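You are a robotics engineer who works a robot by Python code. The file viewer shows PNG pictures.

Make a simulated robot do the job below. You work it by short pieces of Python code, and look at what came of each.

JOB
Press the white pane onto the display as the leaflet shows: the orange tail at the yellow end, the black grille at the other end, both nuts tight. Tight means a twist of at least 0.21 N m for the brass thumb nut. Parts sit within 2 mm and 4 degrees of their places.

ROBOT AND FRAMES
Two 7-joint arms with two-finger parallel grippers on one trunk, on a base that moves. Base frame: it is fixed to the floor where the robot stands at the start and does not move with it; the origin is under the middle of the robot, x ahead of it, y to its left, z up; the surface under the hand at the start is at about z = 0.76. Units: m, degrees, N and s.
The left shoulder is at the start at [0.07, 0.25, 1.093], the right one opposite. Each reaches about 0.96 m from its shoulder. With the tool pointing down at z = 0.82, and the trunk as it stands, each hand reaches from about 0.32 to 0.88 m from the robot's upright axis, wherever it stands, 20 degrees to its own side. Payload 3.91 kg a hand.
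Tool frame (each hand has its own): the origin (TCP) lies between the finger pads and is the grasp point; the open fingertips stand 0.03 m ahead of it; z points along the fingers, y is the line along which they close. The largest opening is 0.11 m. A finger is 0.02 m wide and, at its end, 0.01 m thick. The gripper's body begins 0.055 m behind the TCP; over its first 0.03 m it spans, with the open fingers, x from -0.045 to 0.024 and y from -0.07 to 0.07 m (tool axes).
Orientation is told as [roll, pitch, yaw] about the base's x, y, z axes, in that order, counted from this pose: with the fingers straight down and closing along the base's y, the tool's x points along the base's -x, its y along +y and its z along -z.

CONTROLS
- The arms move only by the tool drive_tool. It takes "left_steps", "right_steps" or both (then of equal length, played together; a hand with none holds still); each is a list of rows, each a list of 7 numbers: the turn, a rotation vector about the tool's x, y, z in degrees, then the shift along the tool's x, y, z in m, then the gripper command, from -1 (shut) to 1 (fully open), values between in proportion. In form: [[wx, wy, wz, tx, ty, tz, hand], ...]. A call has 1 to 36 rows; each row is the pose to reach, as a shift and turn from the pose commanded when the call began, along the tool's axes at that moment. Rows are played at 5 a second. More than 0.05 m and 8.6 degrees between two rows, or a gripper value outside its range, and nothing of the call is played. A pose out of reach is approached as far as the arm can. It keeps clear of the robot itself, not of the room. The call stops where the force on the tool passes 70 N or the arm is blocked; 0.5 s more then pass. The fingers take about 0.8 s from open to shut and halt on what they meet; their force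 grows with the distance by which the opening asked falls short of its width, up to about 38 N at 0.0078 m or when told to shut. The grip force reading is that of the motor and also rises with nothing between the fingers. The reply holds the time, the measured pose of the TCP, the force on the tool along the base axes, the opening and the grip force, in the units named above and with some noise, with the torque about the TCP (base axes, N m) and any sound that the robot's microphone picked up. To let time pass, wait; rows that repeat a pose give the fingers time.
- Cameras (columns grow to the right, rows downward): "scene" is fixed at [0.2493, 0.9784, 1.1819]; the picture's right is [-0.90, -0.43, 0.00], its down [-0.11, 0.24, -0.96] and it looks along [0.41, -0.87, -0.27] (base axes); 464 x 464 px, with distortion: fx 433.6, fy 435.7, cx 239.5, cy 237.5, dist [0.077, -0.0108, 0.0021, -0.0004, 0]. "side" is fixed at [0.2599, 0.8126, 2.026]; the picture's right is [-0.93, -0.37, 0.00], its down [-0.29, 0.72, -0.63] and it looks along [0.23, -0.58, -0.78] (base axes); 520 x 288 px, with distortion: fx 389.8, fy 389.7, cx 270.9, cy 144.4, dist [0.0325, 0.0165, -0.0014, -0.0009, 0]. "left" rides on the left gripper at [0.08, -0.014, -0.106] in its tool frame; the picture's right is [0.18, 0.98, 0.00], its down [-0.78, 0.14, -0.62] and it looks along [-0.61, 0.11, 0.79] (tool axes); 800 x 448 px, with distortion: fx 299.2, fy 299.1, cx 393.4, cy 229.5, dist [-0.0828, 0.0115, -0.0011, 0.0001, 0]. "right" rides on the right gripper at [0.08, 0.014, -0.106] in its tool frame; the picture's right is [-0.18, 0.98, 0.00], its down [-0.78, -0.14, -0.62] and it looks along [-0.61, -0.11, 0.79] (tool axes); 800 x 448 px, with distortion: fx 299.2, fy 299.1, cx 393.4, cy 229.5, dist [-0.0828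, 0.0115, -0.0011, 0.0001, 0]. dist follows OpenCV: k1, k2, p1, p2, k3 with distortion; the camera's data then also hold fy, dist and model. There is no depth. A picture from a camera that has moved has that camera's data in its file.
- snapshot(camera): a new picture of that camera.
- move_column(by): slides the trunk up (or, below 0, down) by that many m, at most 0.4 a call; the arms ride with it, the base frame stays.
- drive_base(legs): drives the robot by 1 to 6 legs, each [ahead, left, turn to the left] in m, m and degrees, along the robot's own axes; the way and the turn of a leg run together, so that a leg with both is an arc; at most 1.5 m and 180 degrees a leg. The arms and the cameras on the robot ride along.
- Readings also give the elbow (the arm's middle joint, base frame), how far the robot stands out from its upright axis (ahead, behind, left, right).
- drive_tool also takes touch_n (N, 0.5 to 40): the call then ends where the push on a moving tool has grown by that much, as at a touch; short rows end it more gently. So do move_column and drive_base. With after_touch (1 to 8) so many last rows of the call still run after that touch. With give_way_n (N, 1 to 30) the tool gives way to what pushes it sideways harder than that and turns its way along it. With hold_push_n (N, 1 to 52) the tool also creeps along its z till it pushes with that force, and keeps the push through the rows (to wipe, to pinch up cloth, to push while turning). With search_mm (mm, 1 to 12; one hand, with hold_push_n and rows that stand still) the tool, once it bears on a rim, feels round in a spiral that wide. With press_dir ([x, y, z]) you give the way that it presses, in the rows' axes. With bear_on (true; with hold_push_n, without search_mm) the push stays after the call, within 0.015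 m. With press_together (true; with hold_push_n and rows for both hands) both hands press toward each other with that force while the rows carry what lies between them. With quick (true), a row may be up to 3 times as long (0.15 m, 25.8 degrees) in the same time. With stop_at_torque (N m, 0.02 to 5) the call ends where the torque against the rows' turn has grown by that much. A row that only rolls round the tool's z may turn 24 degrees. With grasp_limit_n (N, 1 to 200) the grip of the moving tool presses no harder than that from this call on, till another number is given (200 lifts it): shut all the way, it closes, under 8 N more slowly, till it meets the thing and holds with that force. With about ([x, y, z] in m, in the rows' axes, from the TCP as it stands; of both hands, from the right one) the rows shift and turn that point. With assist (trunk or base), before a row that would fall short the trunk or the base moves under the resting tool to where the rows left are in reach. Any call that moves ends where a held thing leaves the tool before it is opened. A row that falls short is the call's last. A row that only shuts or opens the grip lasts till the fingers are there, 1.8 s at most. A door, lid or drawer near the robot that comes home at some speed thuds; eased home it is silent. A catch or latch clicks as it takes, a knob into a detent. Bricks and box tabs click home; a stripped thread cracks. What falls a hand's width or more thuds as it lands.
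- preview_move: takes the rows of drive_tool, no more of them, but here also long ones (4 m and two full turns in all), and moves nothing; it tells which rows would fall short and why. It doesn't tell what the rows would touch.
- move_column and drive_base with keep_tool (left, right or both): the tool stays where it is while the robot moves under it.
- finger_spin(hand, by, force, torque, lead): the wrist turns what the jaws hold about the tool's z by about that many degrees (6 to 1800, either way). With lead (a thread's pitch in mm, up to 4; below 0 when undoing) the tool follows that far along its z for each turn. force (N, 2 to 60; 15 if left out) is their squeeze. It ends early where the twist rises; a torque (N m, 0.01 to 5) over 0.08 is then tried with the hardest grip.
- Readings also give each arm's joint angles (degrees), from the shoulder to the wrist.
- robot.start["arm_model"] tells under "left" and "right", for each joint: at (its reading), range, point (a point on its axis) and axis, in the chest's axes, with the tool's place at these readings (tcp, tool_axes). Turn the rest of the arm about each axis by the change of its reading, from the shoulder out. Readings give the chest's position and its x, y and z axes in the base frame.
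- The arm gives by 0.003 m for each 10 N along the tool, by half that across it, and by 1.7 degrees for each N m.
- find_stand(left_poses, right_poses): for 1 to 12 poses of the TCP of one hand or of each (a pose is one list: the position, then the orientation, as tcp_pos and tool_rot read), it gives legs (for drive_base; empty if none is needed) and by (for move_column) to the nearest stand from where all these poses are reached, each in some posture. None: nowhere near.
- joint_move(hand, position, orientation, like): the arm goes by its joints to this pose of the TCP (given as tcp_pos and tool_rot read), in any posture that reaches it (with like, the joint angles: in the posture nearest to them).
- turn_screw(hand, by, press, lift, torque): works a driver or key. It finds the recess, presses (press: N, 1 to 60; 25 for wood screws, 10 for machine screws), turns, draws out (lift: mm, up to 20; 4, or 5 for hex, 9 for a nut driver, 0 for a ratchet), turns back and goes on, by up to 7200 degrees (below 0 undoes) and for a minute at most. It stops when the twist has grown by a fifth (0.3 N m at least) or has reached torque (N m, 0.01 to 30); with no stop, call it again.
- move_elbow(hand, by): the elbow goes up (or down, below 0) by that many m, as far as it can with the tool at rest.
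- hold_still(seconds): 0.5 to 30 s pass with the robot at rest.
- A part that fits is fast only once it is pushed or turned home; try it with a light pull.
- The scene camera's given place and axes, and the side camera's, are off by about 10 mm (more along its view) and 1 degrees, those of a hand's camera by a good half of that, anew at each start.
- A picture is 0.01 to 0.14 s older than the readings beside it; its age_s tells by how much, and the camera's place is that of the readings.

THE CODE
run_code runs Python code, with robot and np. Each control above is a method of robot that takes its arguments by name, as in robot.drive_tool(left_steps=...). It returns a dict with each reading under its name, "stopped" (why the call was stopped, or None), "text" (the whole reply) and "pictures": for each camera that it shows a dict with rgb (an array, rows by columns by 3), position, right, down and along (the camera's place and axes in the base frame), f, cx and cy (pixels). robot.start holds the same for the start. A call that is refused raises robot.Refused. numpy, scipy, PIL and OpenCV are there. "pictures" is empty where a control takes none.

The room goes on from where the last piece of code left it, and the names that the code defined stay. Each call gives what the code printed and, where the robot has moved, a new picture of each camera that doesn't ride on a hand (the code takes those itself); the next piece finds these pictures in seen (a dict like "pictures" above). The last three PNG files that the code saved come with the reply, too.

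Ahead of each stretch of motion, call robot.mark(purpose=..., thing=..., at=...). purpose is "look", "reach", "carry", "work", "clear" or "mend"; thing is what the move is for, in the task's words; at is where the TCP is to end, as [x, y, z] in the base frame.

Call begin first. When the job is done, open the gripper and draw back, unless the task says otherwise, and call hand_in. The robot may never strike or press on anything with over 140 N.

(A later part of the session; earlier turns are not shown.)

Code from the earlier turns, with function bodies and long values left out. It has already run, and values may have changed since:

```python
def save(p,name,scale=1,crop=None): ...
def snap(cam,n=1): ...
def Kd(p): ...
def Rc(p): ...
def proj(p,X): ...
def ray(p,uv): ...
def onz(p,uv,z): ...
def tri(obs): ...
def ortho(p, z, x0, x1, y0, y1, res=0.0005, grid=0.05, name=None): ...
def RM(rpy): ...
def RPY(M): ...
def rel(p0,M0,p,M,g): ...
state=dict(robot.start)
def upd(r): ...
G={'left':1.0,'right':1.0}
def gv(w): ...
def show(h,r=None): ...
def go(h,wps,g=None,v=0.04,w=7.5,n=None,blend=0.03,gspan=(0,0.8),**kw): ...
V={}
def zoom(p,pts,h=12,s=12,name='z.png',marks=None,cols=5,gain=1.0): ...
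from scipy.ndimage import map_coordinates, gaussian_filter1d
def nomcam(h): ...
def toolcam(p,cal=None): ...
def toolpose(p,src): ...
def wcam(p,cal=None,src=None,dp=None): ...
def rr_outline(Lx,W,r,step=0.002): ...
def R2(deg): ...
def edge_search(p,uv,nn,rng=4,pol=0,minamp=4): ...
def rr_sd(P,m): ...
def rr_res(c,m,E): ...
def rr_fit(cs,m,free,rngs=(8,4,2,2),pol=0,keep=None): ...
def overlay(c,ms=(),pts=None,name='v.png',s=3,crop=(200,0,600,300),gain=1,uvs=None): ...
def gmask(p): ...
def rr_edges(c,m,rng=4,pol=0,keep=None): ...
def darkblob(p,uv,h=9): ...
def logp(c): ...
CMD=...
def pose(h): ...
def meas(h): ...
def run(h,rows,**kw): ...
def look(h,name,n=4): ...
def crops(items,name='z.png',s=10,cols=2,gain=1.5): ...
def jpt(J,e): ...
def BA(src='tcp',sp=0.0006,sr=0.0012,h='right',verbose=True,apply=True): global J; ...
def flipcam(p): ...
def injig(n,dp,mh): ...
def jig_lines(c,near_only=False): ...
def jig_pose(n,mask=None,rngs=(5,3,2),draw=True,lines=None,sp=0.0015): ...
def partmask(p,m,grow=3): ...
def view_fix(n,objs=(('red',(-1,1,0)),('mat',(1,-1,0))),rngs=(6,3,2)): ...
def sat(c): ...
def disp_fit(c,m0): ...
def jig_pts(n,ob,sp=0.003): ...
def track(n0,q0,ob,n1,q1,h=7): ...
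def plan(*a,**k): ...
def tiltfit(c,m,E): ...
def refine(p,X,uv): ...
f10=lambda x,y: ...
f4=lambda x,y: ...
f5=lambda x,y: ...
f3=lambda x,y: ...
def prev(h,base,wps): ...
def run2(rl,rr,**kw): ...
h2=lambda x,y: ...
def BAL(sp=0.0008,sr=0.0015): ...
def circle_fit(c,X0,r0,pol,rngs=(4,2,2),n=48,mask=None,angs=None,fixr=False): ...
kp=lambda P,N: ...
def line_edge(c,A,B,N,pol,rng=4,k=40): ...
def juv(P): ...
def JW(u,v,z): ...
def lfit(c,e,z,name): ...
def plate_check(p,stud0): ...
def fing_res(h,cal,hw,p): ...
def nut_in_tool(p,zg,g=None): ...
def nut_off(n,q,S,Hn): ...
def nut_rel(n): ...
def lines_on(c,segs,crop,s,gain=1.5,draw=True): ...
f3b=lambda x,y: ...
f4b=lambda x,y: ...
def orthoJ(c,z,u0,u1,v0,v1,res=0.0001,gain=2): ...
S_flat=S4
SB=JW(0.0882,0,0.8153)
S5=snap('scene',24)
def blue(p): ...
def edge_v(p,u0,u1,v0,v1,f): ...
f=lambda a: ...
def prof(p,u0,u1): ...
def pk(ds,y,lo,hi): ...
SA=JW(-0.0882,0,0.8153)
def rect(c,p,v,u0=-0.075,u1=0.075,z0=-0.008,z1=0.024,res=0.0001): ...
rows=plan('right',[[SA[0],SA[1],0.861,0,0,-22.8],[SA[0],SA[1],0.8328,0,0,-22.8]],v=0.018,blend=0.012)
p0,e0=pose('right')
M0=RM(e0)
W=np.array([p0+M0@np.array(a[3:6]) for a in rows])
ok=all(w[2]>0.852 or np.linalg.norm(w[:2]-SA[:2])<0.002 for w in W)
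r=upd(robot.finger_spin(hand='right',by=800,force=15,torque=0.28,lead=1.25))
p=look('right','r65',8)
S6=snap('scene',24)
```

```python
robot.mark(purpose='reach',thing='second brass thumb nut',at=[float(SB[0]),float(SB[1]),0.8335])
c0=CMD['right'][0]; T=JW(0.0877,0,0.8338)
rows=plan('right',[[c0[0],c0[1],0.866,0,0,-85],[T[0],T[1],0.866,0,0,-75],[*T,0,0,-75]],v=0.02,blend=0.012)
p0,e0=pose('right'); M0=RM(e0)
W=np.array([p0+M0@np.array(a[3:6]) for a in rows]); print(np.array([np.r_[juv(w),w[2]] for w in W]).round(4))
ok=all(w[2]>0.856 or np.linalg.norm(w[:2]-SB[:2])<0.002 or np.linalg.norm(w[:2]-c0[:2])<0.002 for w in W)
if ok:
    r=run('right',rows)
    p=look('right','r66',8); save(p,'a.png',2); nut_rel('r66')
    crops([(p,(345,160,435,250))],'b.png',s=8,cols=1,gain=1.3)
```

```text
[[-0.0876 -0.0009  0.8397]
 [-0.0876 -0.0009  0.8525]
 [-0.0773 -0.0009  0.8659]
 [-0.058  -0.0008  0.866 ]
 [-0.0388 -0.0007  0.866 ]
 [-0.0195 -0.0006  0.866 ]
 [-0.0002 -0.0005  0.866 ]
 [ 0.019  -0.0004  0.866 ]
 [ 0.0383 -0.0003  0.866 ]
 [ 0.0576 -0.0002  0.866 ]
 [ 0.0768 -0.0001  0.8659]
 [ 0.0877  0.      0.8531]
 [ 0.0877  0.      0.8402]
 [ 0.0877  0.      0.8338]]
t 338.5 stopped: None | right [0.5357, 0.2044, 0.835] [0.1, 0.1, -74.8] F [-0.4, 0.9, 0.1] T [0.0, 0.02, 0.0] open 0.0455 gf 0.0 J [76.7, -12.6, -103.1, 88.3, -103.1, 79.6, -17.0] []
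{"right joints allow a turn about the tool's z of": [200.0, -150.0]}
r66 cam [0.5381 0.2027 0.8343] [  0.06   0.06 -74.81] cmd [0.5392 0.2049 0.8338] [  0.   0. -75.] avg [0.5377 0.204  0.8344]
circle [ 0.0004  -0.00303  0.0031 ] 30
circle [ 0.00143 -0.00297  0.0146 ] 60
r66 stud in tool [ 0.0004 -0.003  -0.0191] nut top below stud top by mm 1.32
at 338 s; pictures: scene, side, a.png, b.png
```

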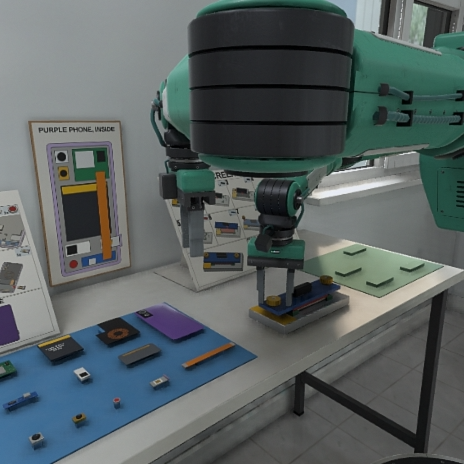

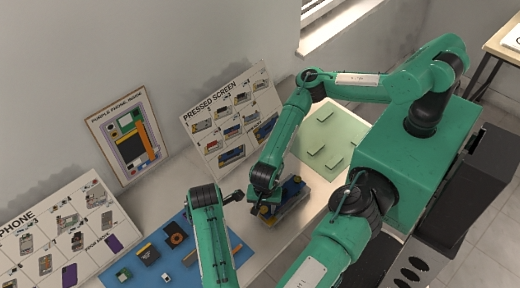

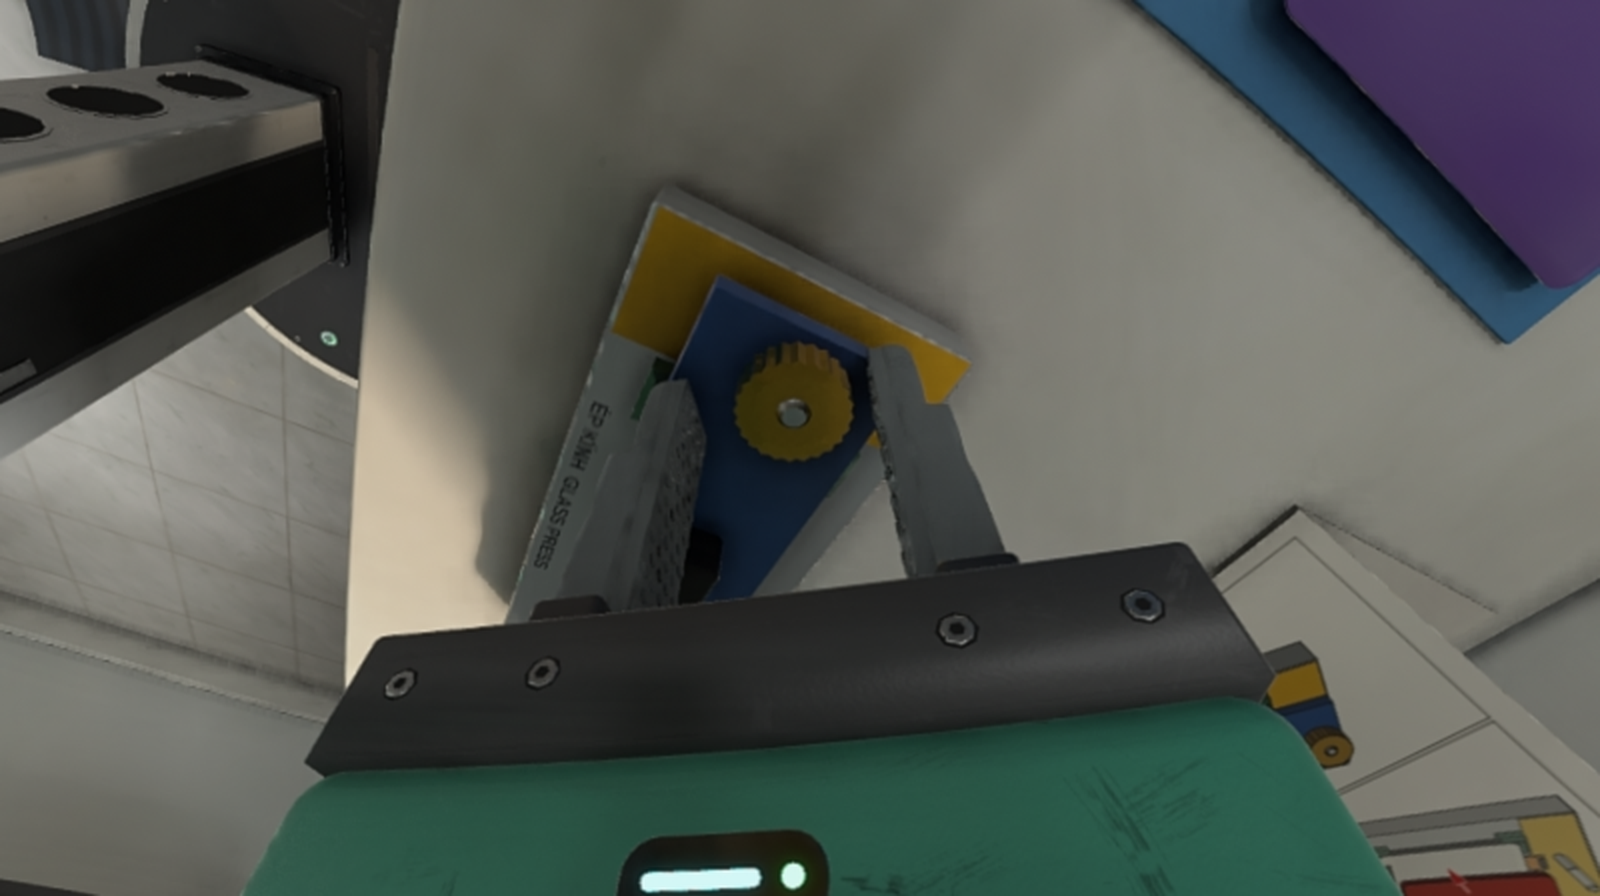

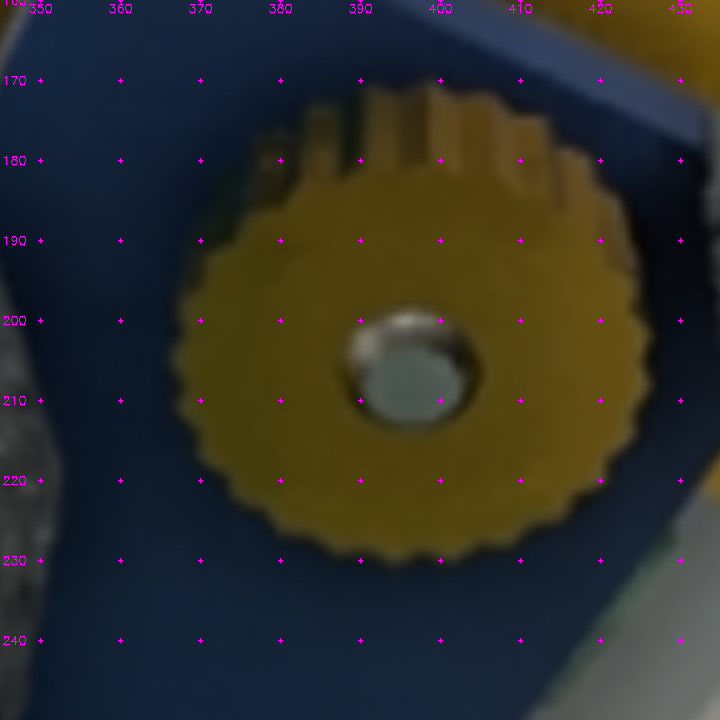

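```python
r=run('right',[[0,0,0,0.0003,0.0027,0.001,G['right']]])
p=look('right','r67',8); St,_=nut_rel('r67')
crops([(p,(345,160,435,250))],'b.png',s=8,cols=1,gain=1.3)
```

```text
t 339.0 stopped: None | right [0.5389, 0.2035, 0.833] [0.2, 0.1, -74.8] F [0.1, 0.0, 0.0] T [-0.02, -0.02, -0.02] open 0.0455 gf 0.0 J [76.7, -12.7, -103.1, 87.8, -103.1, 79.4, -17.5] []
{"right joints allow a turn about the tool's z of": [200.0, -150.0]}
r67 cam [0.5397 0.2033 0.834 ] [  0.08   0.04 -74.89] cmd [0.5417 0.2059 0.8328] [  0.   0. -75.] avg [0.5401 0.2042 0.8333]
circle [ 0.00064 -0.00032  0.0031 ] 30
circle [ 0.00171 -0.00045  0.0146 ] 60
r67 stud in tool [ 0.0006 -0.0003 -0.018 ] nut top below stud top by mm 1.37
at 339 s; pictures: scene, side, b.png
```

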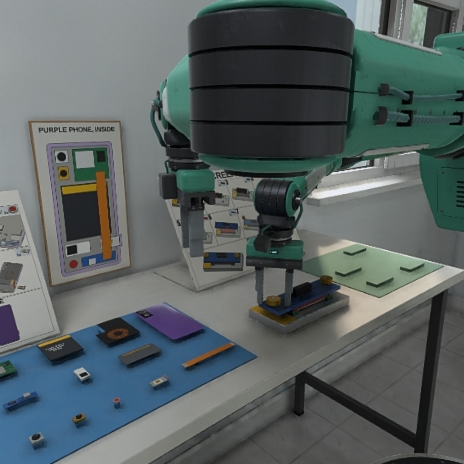

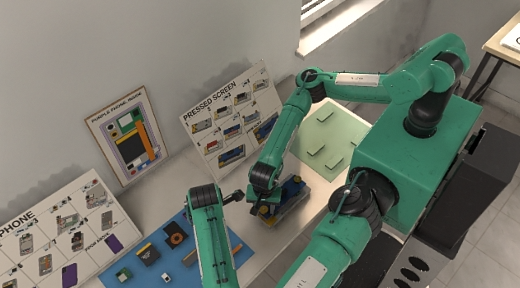

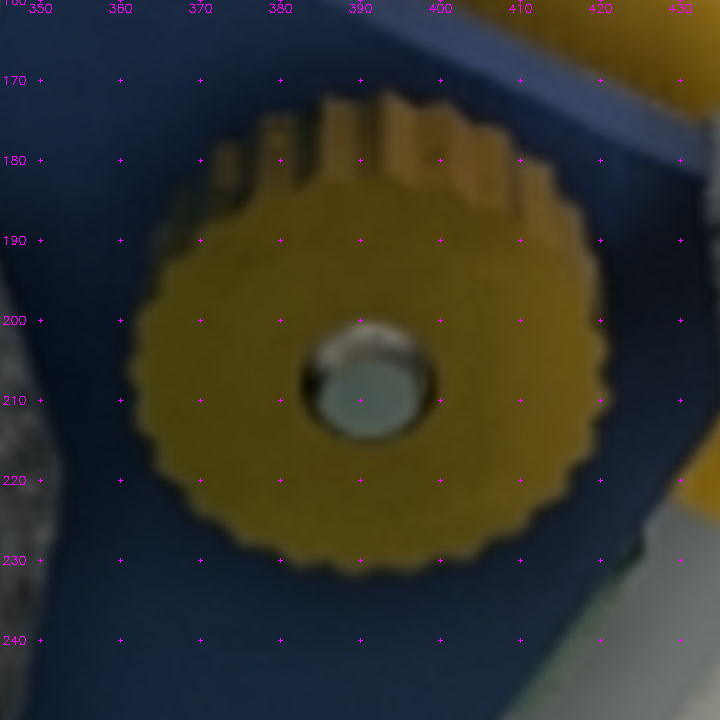

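```python
robot.mark(purpose='work',thing='second brass thumb nut',at=[float(SB[0]),float(SB[1]),0.8325])
r=upd(robot.finger_spin(hand='right',by=500,force=15,torque=0.28,lead=1.25)); CMD['right']=meas('right'); G['right']=gv(state['right_opening'])
show('right',r); print(r.get('fingers rolled'),r.get('strokes')); print(r['text'][850:])
p=look('right','r68',8); save(p,'a.png',2); nut_rel('r68')
crops([(p,(345,160,435,250))],'b.png',s=8,cols=1,gain=1.3)
S7=snap('scene',24); crops([(S7,(245,265,355,335))],'c.png',s=10,cols=1,gain=1.6)
```

```text
t 385.2 stopped: None | right [0.5385, 0.2055, 0.8349] [-0.4, -0.6, 12.7] F [0.5, -0.4, -0.6] T [-0.01, -0.02, -0.04] open 0.0451 gf 0.0 J [83.4, -14.7, -109.0, 87.9, -97.0, 72.5, -103.2] []
500.0 9
s: [[0.9638, -0.2667, -0.0029], [0.2667, 0.9638, -0.0026], [0.0034, 0.0017, 1.0]]
fingers rolled: 500.0
strokes: 9
r68 cam [0.5397 0.2064 0.8344] [-0.31 -0.58 12.73] cmd [0.5391 0.2059 0.8346] [-0.35 -0.59 12.71] avg [0.5391 0.2059 0.8346]
circle [ 0.00029 -0.00006  0.0031 ] 30
circle [ 0.0015  -0.00041  0.0146 ] 60
r68 stud in tool [ 0.0003 -0.0001 -0.0193] nut top below stud top by mm 1.56
at 385 s; pictures: scene, side, a.png, b.png, c.png
```

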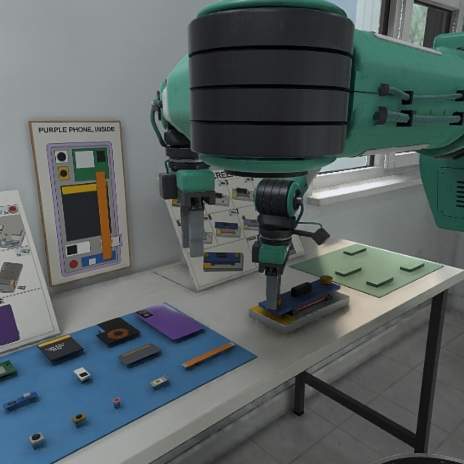

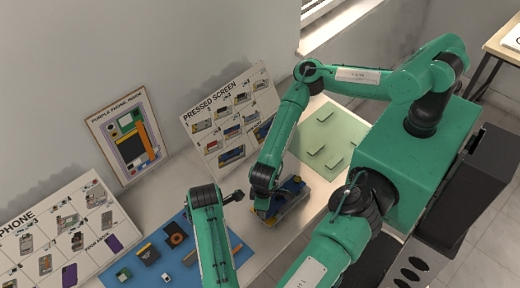

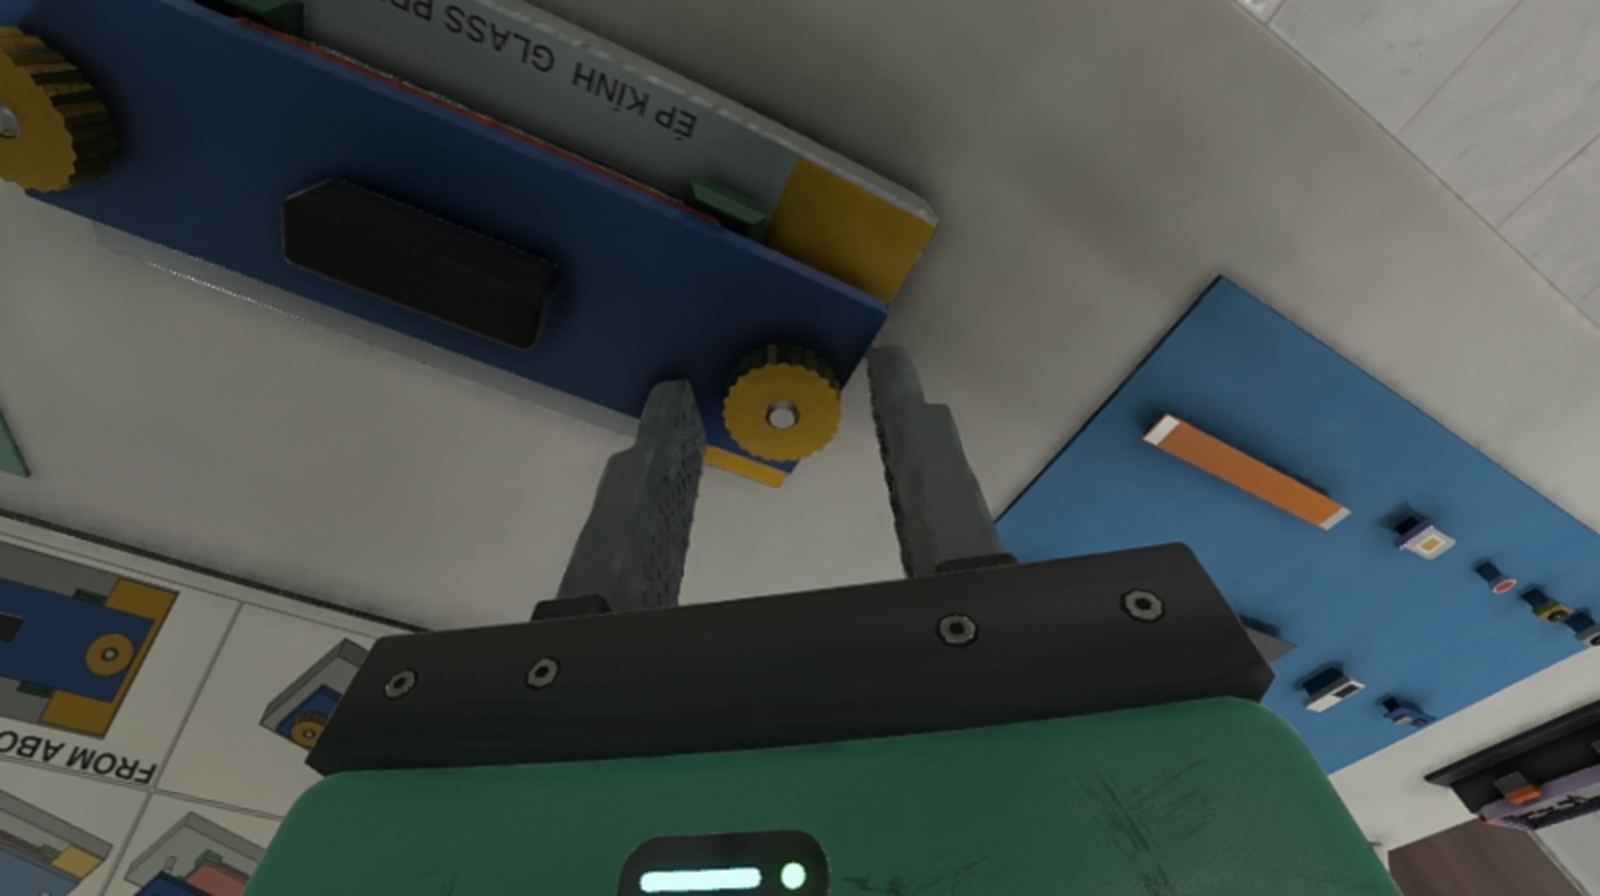

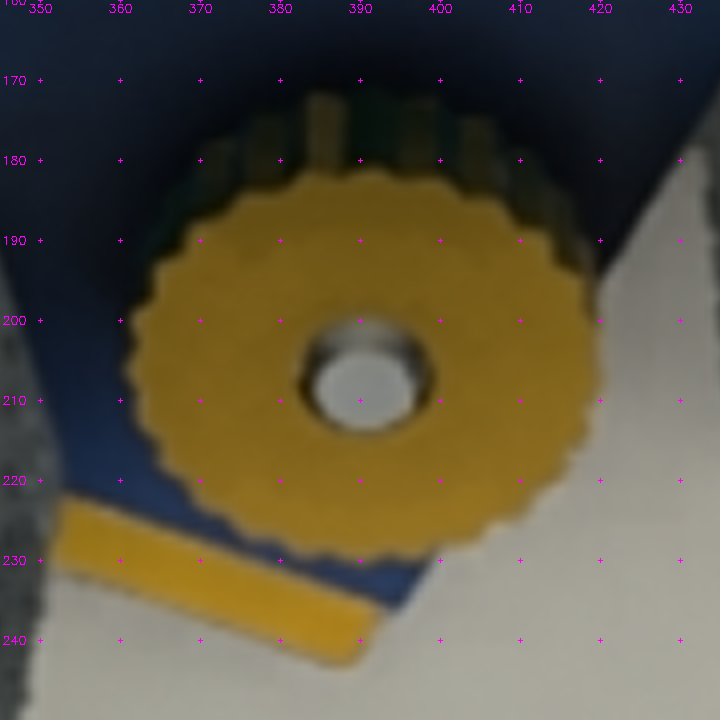

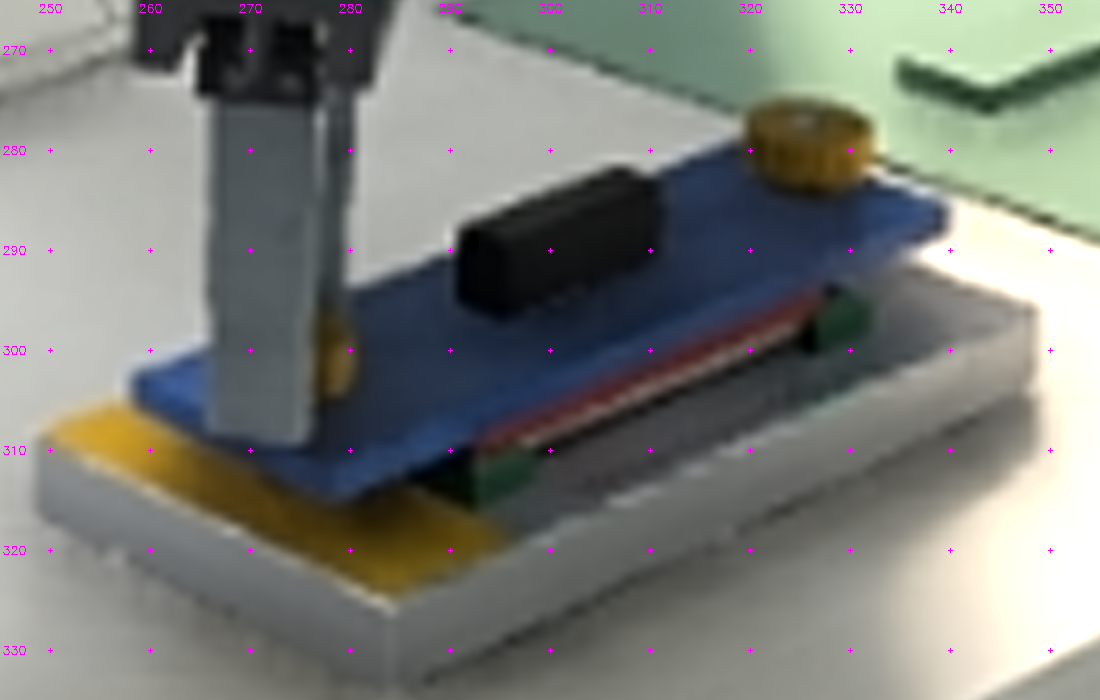

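```python
robot.mark(purpose='work',thing='second brass thumb nut',at=[float(SB[0]),float(SB[1]),0.8325])
r=run('right',[[0,0,0,0,0,0.002,gv(0.038)],[0,0,0,0,0,0.002,-1]],grasp_limit_n=200)
def tq(n=12):
    a=[]
    for i in range(n):
        s=robot.snapshot(camera='side')
        if 'right_wrist_torque' in s: a.append(s['right_wrist_torque']+s['right_force']+[s['right_grip_force']])
    a=np.array(a); print('torque/force mean',a.mean(0).round(3),'sd',a.std(0).round(3),'clock',s.get('clock')); return a.mean(0)
t0=tq()
p=look('right','r69',6)
crops([(p,(345,160,435,250))],'b.png',s=8,cols=1,gain=1.3)
```

```text
t 385.9 stopped: None | right [0.5388, 0.2056, 0.8348] [-0.4, -0.5, 12.7] F [-1.3, 1.3, 2.0] T [-0.02, -0.02, -0.01] open 0.0284 gf 38.4 J [83.3, -14.7, -109.0, 87.8, -96.9, 72.6, -103.4] []
{"right joints allow a turn about the tool's z of": [290.0, -60.0]}
code115:9: RuntimeWarning: Mean of empty slice.
  a=np.array(a); print('torque/force mean',a.mean(0).round(3),'sd',a.std(0).round(3),'clock',s.get('clock')); return a.mean(0)
numpy/_core/_methods.py:144: RuntimeWarning: invalid value encountered in scalar divide
  ret = ret.dtype.type(ret / rcount)
numpy/_core/_methods.py:222: RuntimeWarning: Degrees of freedom <= 0 for slice
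  ret = _var(a, axis=axis, dtype=dtype, out=out, ddof=ddof,
numpy/_core/_methods.py:180: RuntimeWarning: invalid value encountered in divide
  arrmean = um.true_divide(arrmean, div, out=arrmean,
numpy/_core/_methods.py:214: RuntimeWarning: invalid value encountered in scalar divide
  ret = ret.dtype.type(ret / rcount)
torque/force mean nan sd nan clock None
r69 cam [0.54   0.2064 0.8343] [-0.3  -0.47 12.71] cmd [0.5391 0.2059 0.8326] [-0.35 -0.59 12.71] avg [0.5393 0.206  0.8339]
at 386 s; pictures: scene, side, b.png
```

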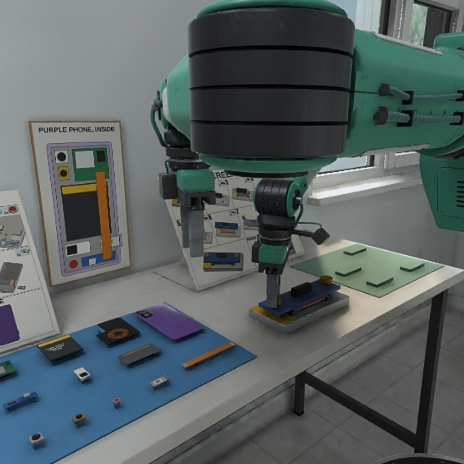

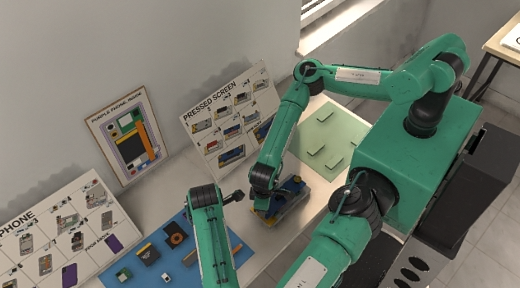

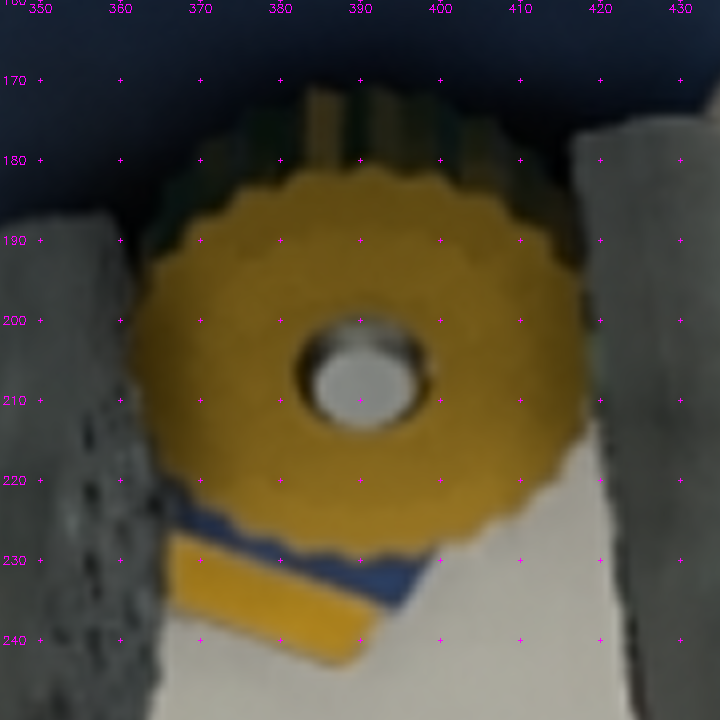

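```python
def teeth(n,H=None):
    p=V[n]; fc=flipcam(p); z=0.8137-p['tcp'][2]
    import io,contextlib
    with contextlib.redirect_stdout(io.StringIO()):
        O,ro,e2=circle_fit(fc,np.array([0.0005,0,z]),0.0146,(-0.5,0,1),angs=np.linspace(125,235,60),rngs=(4,2,2),fixr=True)
    an=np.radians(np.r_[np.arange(-50,50,0.5),np.arange(130,230,0.5)]); out={}
    val=0
    for rr in np.arange(0.0138,0.0155,0.0002):
        uv=proj(fc,O+rr*np.c_[np.cos(an),np.sin(an),0*an]); a=p['rgb'].astype(float); val=val+map_coordinates(a[...,0]-a[...,2],[uv[:,1],uv[:,0]],order=1)
    val=val-np.r_[gaussian_filter1d(val[:200],25),gaussian_filter1d(val[200:],25)]
    amp={N:np.sum(val*np.exp(1j*N*an)) for N in range(20,33)}
    N=max(amp,key=lambda k:abs(amp[k])); ph=np.degrees(np.angle(amp[24]))/24
    print(n,'N',N,'phase in tool',round(ph,2),'yaw',round(p['rot'][2],2),'world phase',round((ph+p['rot'][2])%15,2))
teeth('r68'); teeth('r69')
r=run('right',[[0,0,1.0*(i+1),0,0,0,-1] for i in range(20)],stop_at_torque=0.28)
p=look('right','r70',6); teeth('r70')
crops([(V['r69'],(345,160,435,250)),(p,(345,160,435,250))],'b.png',s=8,cols=2,gain=1.3)
```

```text
r68 N 24 phase in tool 2.03 yaw 12.71 world phase 14.75
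r69 N 24 phase in tool 2.32 yaw 12.71 world phase 0.03
t 388.1 stopped: stopped in row 6 (right hand): the torque grew by the amount asked; the commanded pose is now the measured one | right [0.5385, 0.2054, 0.8347] [-0.1, -0.6, 7.7] F [-1.7, -2.0, 0.1] T [0.3, 0.03, -0.02] open 0.0281 gf 38.3 J [83.2, -14.6, -108.8, 87.9, -97.0, 72.7, -98.4] []
CMD reset [0.5395 0.2054 0.8338]
{"right joints allow a turn about the tool's z of": [290.0, -70.0], 'stopped in row 6 (right hand)': 'the torque grew by the amount asked; the commanded pose is now the measured one'}
r70 cam [0.5405 0.2055 0.833 ] [-0.08 -0.61  7.72] cmd [0.5395 0.2054 0.8338] [-0.09 -0.61  7.71] avg [0.5395 0.2054 0.8338]
r70 N 24 phase in tool 6.96 yaw 7.71 world phase 14.66
at 388 s; pictures: scene, side, b.png
```

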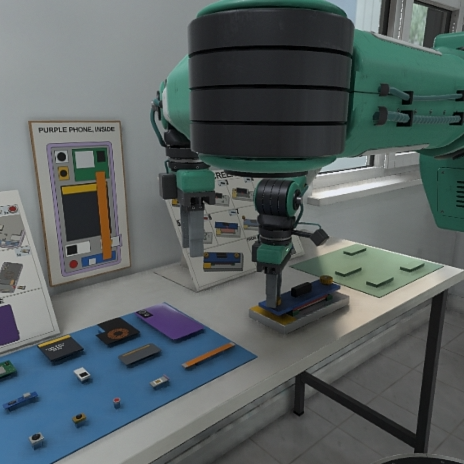

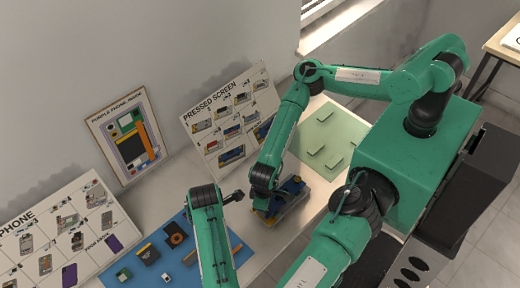

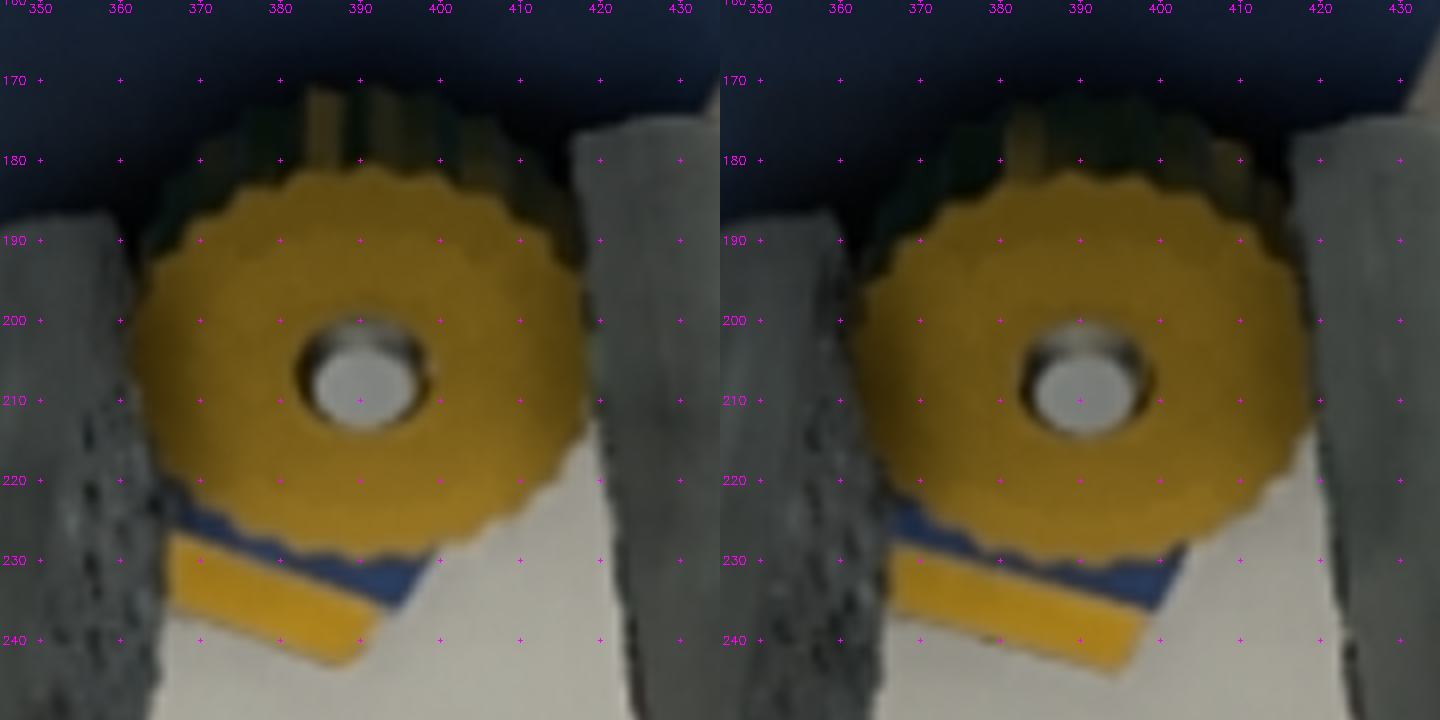

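```python
r=run('right',[[0,0,1.0*(i+1),0,0,0,-1] for i in range(12)],stop_at_torque=0.28)
p=look('right','r71',6); teeth('r71')
for n in ('r61','r66','r67','r63','r64','r65'): teeth(n)
```

```text
t 389.1 stopped: stopped in row 3 (right hand): the torque grew by the amount asked; the commanded pose is now the measured one | right [0.5384, 0.2054, 0.8347] [-0.2, -0.3, 7.2] F [-0.4, -2.3, -0.3] T [0.06, 0.03, -0.24] open 0.0281 gf 38.3 J [83.1, -14.6, -108.8, 87.8, -97.0, 72.8, -97.9] []
CMD reset [0.5398 0.2057 0.8339]
{"right joints allow a turn about the tool's z of": [290.0, -70.0], 'stopped in row 3 (right hand)': 'the torque grew by the amount asked; the commanded pose is now the measured one'}
r71 cam [0.5412 0.206  0.8332] [-0.17 -0.59  7.07] cmd [0.5398 0.2057 0.8339] [-0.19 -0.45  7.14] avg [0.5398 0.2057 0.8339]
r71 N 24 phase in tool 7.49 yaw 7.14 world phase 14.63
r61 N 23 phase in tool 7.39 yaw -82.67 world phase 14.72
r66 N 24 phase in tool -0.45 yaw -74.87 world phase 14.69
r67 N 23 phase in tool -0.84 yaw -74.9 world phase 14.26
r63 N 24 phase in tool -5.52 yaw -23.02 world phase 1.46
r64 N 24 phase in tool -5.41 yaw -23.02 world phase 1.57
r65 N 24 phase in tool -6.75 yaw -85.81 world phase 12.44
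at 389 s; pictures: scene, side
```

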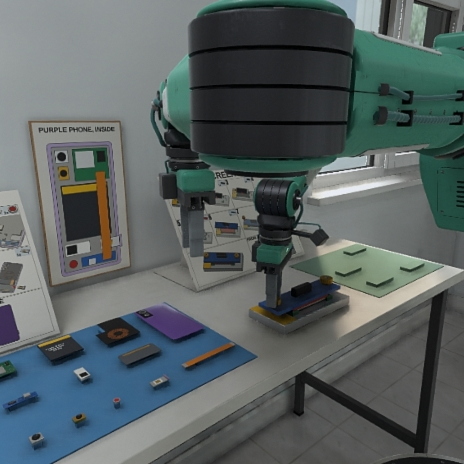

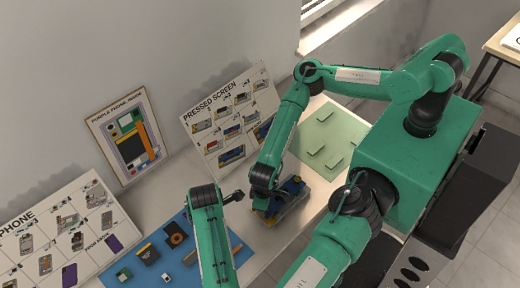

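```python
r=run('right',[[0,0,0.5,0,0,0,-1],[0,0,1.0,0,0,0,-1]])
p=look('right','r72',6); teeth('r72')
f=lambda a:a[...,0]
S8=snap('scene',24)
for nm,p in (('flat',S_flat),('B down',S5),('A tight',S7),('now',S8)):
    print(nm,'near top',round(edge_v(p,335,339,281,288,f),2),'near bottom',round(edge_v(p,335,339,287,292,f),2),'nut A top',round(edge_v(p,322,328,271,278,lambda a:a[...,1]),2))
```

```text
t 389.7 stopped: None | right [0.5384, 0.2054, 0.8347] [-0.2, -0.4, 7.2] F [1.3, -0.5, -0.2] T [0.24, -0.02, 0.2] open 0.0281 gf 37.9 J [83.1, -14.6, -108.8, 87.9, -97.0, 72.8, -97.8] []
{"right joints allow a turn about the tool's z of": [290.0, -70.0]}
r72 cam [0.5412 0.206  0.8332] [-0.17 -0.61  7.08] cmd [0.5398 0.2057 0.8339] [-0.18 -0.45  6.14] avg [0.5398 0.2057 0.8339]
r72 N 24 phase in tool 7.38 yaw 6.81 world phase 14.19
flat near top 283.5 near bottom 289.6 nut A top 274.75
B down near top 283.3 near bottom 289.34 nut A top 274.75
A tight near top 283.44 near bottom 289.38 nut A top 274.91
now near top 283.45 near bottom 289.38 nut A top 274.91
at 390 s; pictures: scene, side
```

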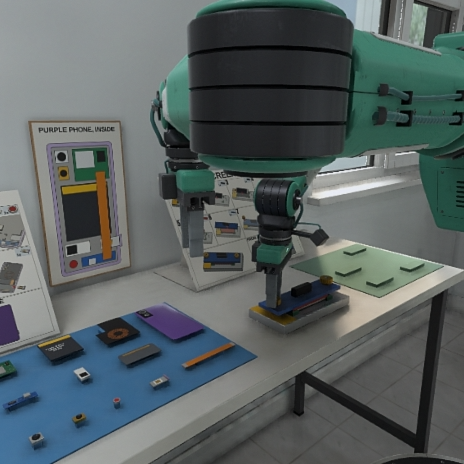

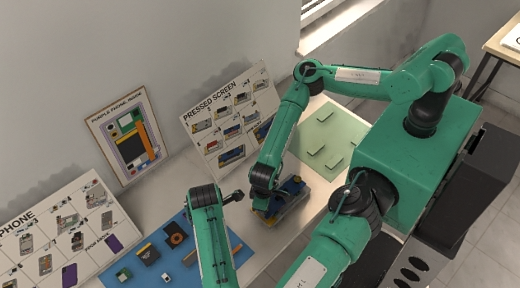

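```python
r=run('right',[[0,0,0.3,0,0,0,-1]])
p=look('right','r73',6); teeth('r73')
```

```text
t 390.0 stopped: None | right [0.5384, 0.2054, 0.8347] [-0.1, -0.4, 6.8] F [0.9, 0.0, -1.0] T [0.02, -0.06, 0.36] open 0.0281 gf 37.3 J [83.1, -14.6, -108.8, 87.8, -96.9, 72.8, -97.6] []
{"right joints allow a turn about the tool's z of": [290.0, -70.0]}
r73 cam [0.5394 0.2047 0.8352] [-0.11 -0.41  6.78] cmd [0.5398 0.2057 0.8339] [-0.18 -0.45  5.84] avg [0.5392 0.2053 0.8346]
r73 N 24 phase in tool -7.49 yaw 6.47 world phase 13.98
at 390 s; pictures: scene, side
```

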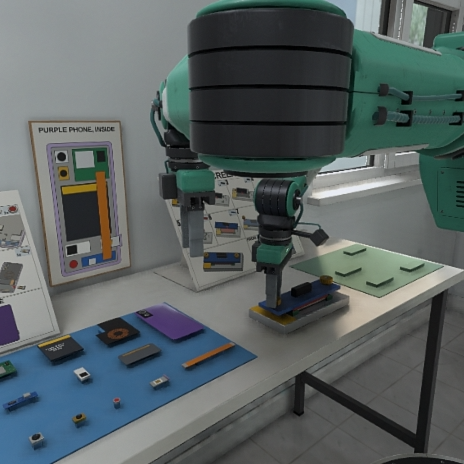

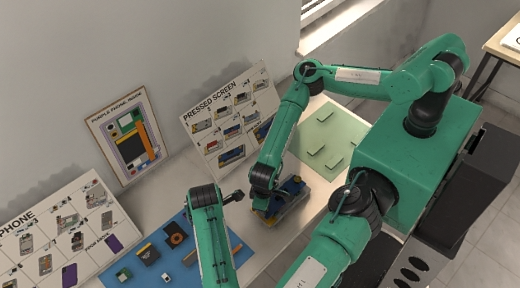

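```python
robot.mark(purpose='clear',thing='second brass thumb nut',at=[float(SB[0]),float(SB[1]),0.834])
r=run('right',[[0,0,0,0,0,0,gv(0.045)]])
robot.mark(purpose='reach',thing='first brass thumb nut',at=[float(SA[0]),float(SA[1]),0.8335])
c0=CMD['right'][0]; T=JW(-0.0872,0,0.834)
rows=plan('right',[[c0[0],c0[1],0.866,0,0,5],[T[0],T[1],0.866,0,0,-10],[*T,0,0,-10]],v=0.02,blend=0.012)
p0,e0=pose('right'); M0=RM(e0)
W=np.array([p0+M0@np.array(a[3:6]) for a in rows])
ok=all(w[2]>0.856 or np.linalg.norm(w[:2]-SA[:2])<0.002 or np.linalg.norm(w[:2]-c0[:2])<0.002 for w in W) and state['right_opening']>0.04
print(ok)
if ok:
    r=run('right',rows)
    p=look('right','r74',8); save(p,'a.png',2); St,_=nut_rel('r74'); teeth('r74')
    crops([(p,(345,160,435,250))],'b.png',s=8,cols=1,gain=1.3)
```

```text
t 390.5 stopped: None | right [0.5385, 0.2057, 0.8348] [-0.2, -0.3, 6.4] F [-0.4, -0.7, 0.6] T [-0.01, 0.02, 0.03] open 0.045 gf 0.0 J [83.1, -14.6, -108.8, 87.7, -96.9, 72.8, -97.3] []
{'left_mean force': [-0.28, -0.08, 0.14], 'right_mean force': [0.15, 0.17, -0.56], "right joints allow a turn about the tool's z of": [290.0, -70.0]}
True
t 393.8 stopped: None | right [0.4717, 0.0426, 0.8354] [0.1, -0.2, -9.6] F [-0.2, -0.3, 0.4] T [0.0, -0.02, 0.03] open 0.045 gf 0.1 J [85.5, 8.5, -112.8, 116.2, -105.4, 71.1, -74.8] []
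{"right joints allow a turn about the tool's z of": [270.0, -100.0]}
r74 cam [0.4733 0.0424 0.8347] [ 0.24 -0.24 -9.53] cmd [0.4715 0.0436 0.834 ] [  0.   0. -10.] avg [0.4722 0.0429 0.8347]
circle [ 0.00202 -0.00052  0.0031 ] 30
circle [ 0.00325 -0.00067  0.0146 ] 60
r74 stud in tool [ 0.002  -0.0005 -0.0194] nut top below stud top by mm 1.59
r74 N 24 phase in tool 7.26 yaw -9.71 world phase 12.55
at 394 s; pictures: scene, side, a.png, b.png
```

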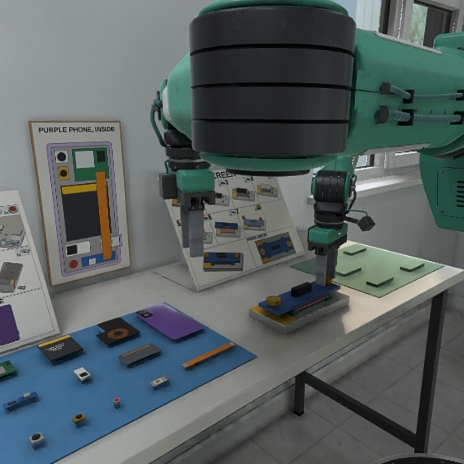

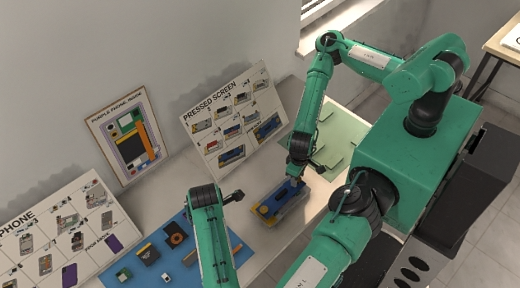

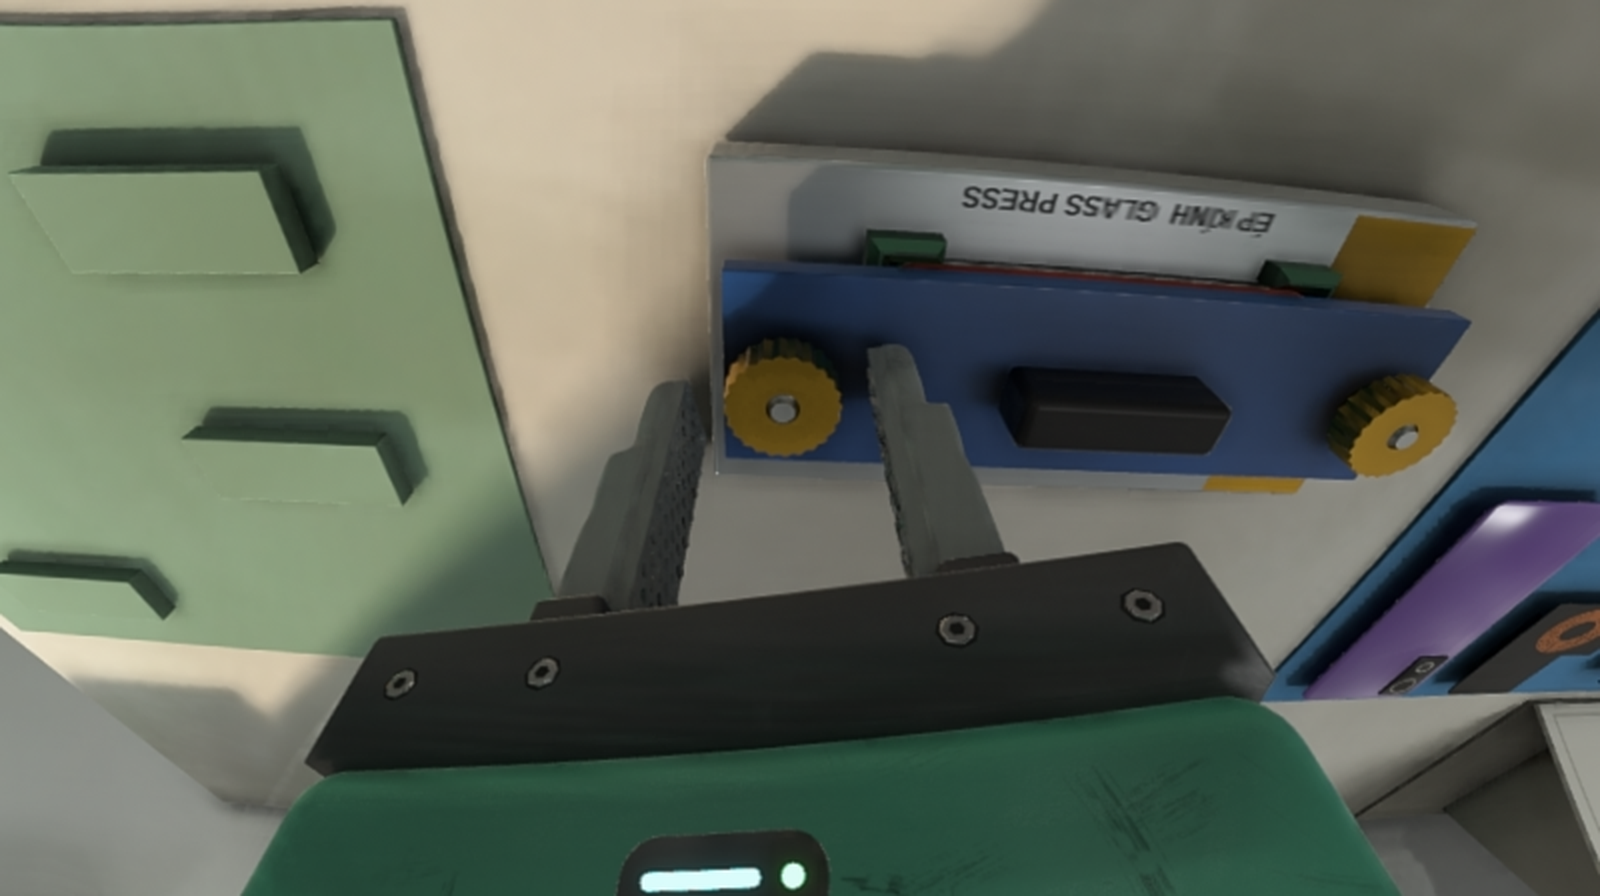

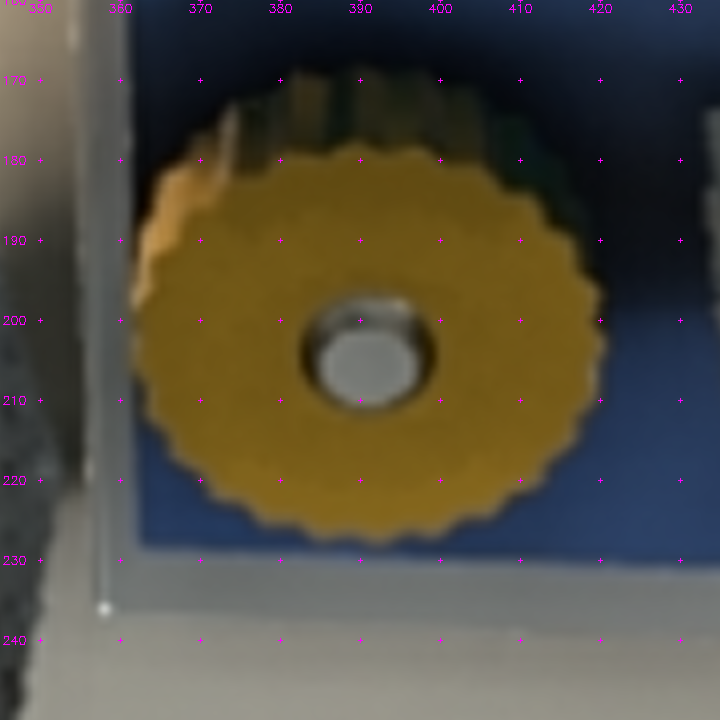

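```python
robot.mark(purpose='work',thing='first brass thumb nut',at=[float(SA[0]),float(SA[1]),0.8333])
d=np.array([0.0015,0.0004,0.0014])
r=run('right',[[0,0,0,*(0.8*d),gv(0.041)],[0,0,0,*(0.95*d),gv(0.037)],[0,0,0,*d,gv(0.033)],[0,0,0,*d,-1]])
r=run('right',[[0,0,0.3,0,0,0,-1],[0,0,0.6,0,0,0,-1]]) if state['right_wrist_torque'][2]<0.15 else r
p=look('right','r75',6); teeth('r75')
```

```text
t 395.1 stopped: None | right [0.4702, 0.0423, 0.8331] [0.0, 0.1, -9.7] F [0.3, -1.6, 2.2] T [0.04, -0.06, 0.14] open 0.0288 gf 37.7 J [85.2, 8.3, -113.0, 116.0, -105.6, 71.1, -74.4] []
{"right joints allow a turn about the tool's z of": [270.0, -100.0]}
t 395.7 stopped: None | right [0.4702, 0.0423, 0.8331] [0.0, 0.0, -9.8] F [0.6, -3.7, 0.2] T [0.19, 0.0, 0.15] open 0.029 gf 37.7 J [85.2, 8.2, -113.0, 115.9, -105.4, 71.2, -74.3] []
{"right joints allow a turn about the tool's z of": [270.0, -100.0]}
r75 cam [0.4705 0.042  0.8318] [-0.18  0.03 -9.86] cmd [0.4701 0.0443 0.8326] [  0.    0.  -10.6] avg [0.4703 0.0428 0.8325]
r75 N 24 phase in tool -7.36 yaw -10.09 world phase 12.56
at 396 s; pictures: scene, side
```

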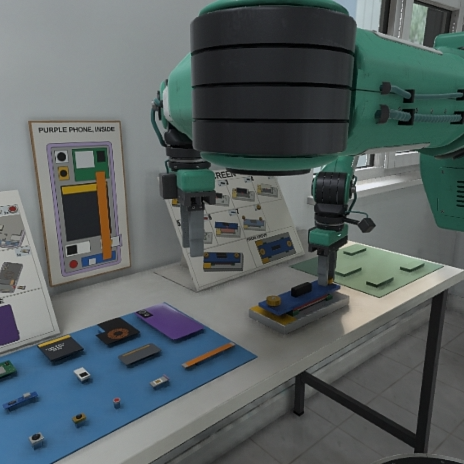

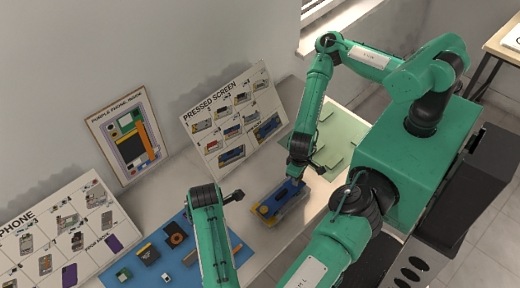

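```python
r=run('right',[[0,0,0.25,0,0,0,-1],[0,0,0.5,0,0,0,-1]])
p=look('right','r76',6); teeth('r76')
```

```text
t 396.3 stopped: None | right [0.4702, 0.0423, 0.8331] [-0.1, 0.1, -10.5] F [-0.3, -3.7, 0.1] T [-0.09, -0.02, 0.27] open 0.029 gf 38.2 J [85.1, 8.3, -112.9, 116.0, -105.5, 71.2, -73.7] []
{"right joints allow a turn about the tool's z of": [270.0, -100.0]}
r76 cam [0.4717 0.0435 0.8325] [ -0.12   0.02 -10.55] cmd [0.4701 0.0443 0.8326] [  0.    0.  -11.1] avg [0.4707 0.0433 0.8327]
r76 N 24 phase in tool -6.96 yaw -10.72 world phase 12.32
at 396 s; pictures: scene, side
```

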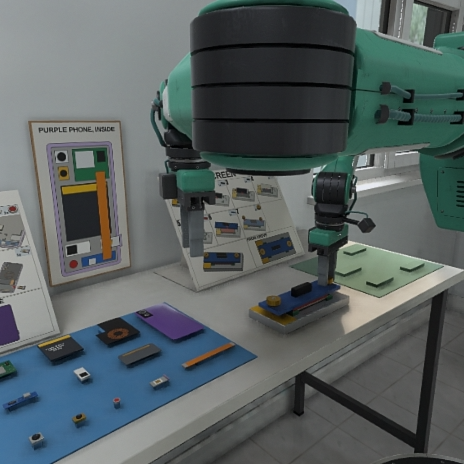

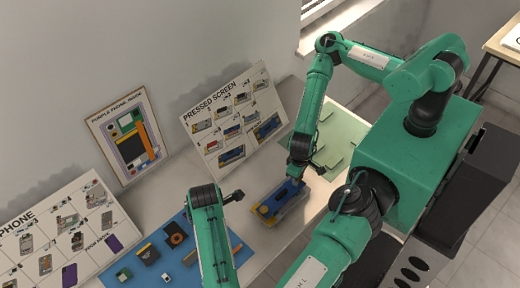

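```python
r=run('right',[[0,0,0.25,0,0,0,-1]]); Tz=state['right_wrist_torque'][2]
p=look('right','r77',6); teeth('r77')
if Tz>=0.27:
    E=JW(-0.12,0.06,0.96)
    robot.mark(purpose='clear',thing='first brass thumb nut',at=[float(x) for x in E])
    r=run('right',[[0,0,0,0,0,0,gv(0.05)]])
    c0=CMD['right'][0]
    rows=plan('right',[[c0[0],c0[1],0.89,0,0,-12],[*E,0,0,-20]],v=0.025,blend=0.025)
    pr=robot.preview_move(right_steps=rows); print(pr['text'][:200])
    if 'every row' in pr['text'] and state['right_opening']>0.042:
        r=run('right',rows)
        p=look('right','r78',12); save(p,'a.png',2)
        S9=snap('scene',24); crops([(S9,(245,265,355,335))],'c.png',s=10,cols=1,gain=1.6)
```

```text
t 396.5 stopped: None | right [0.4702, 0.0423, 0.8331] [0.0, 0.1, -10.6] F [1.9, -3.0, -1.3] T [-0.29, 0.0, 0.22] open 0.029 gf 38.0 J [85.1, 8.3, -112.9, 116.0, -105.4, 71.2, -73.7] []
{"right joints allow a turn about the tool's z of": [270.0, -100.0]}
r77 cam [0.4717 0.0435 0.8325] [ -0.11   0.04 -10.62] cmd [0.4701 0.0443 0.8326] [  0.     0.   -11.35] avg [0.4707 0.0434 0.8327]
r77 N 24 phase in tool -6.92 yaw -10.86 world phase 12.23
at 397 s; pictures: scene, side
```

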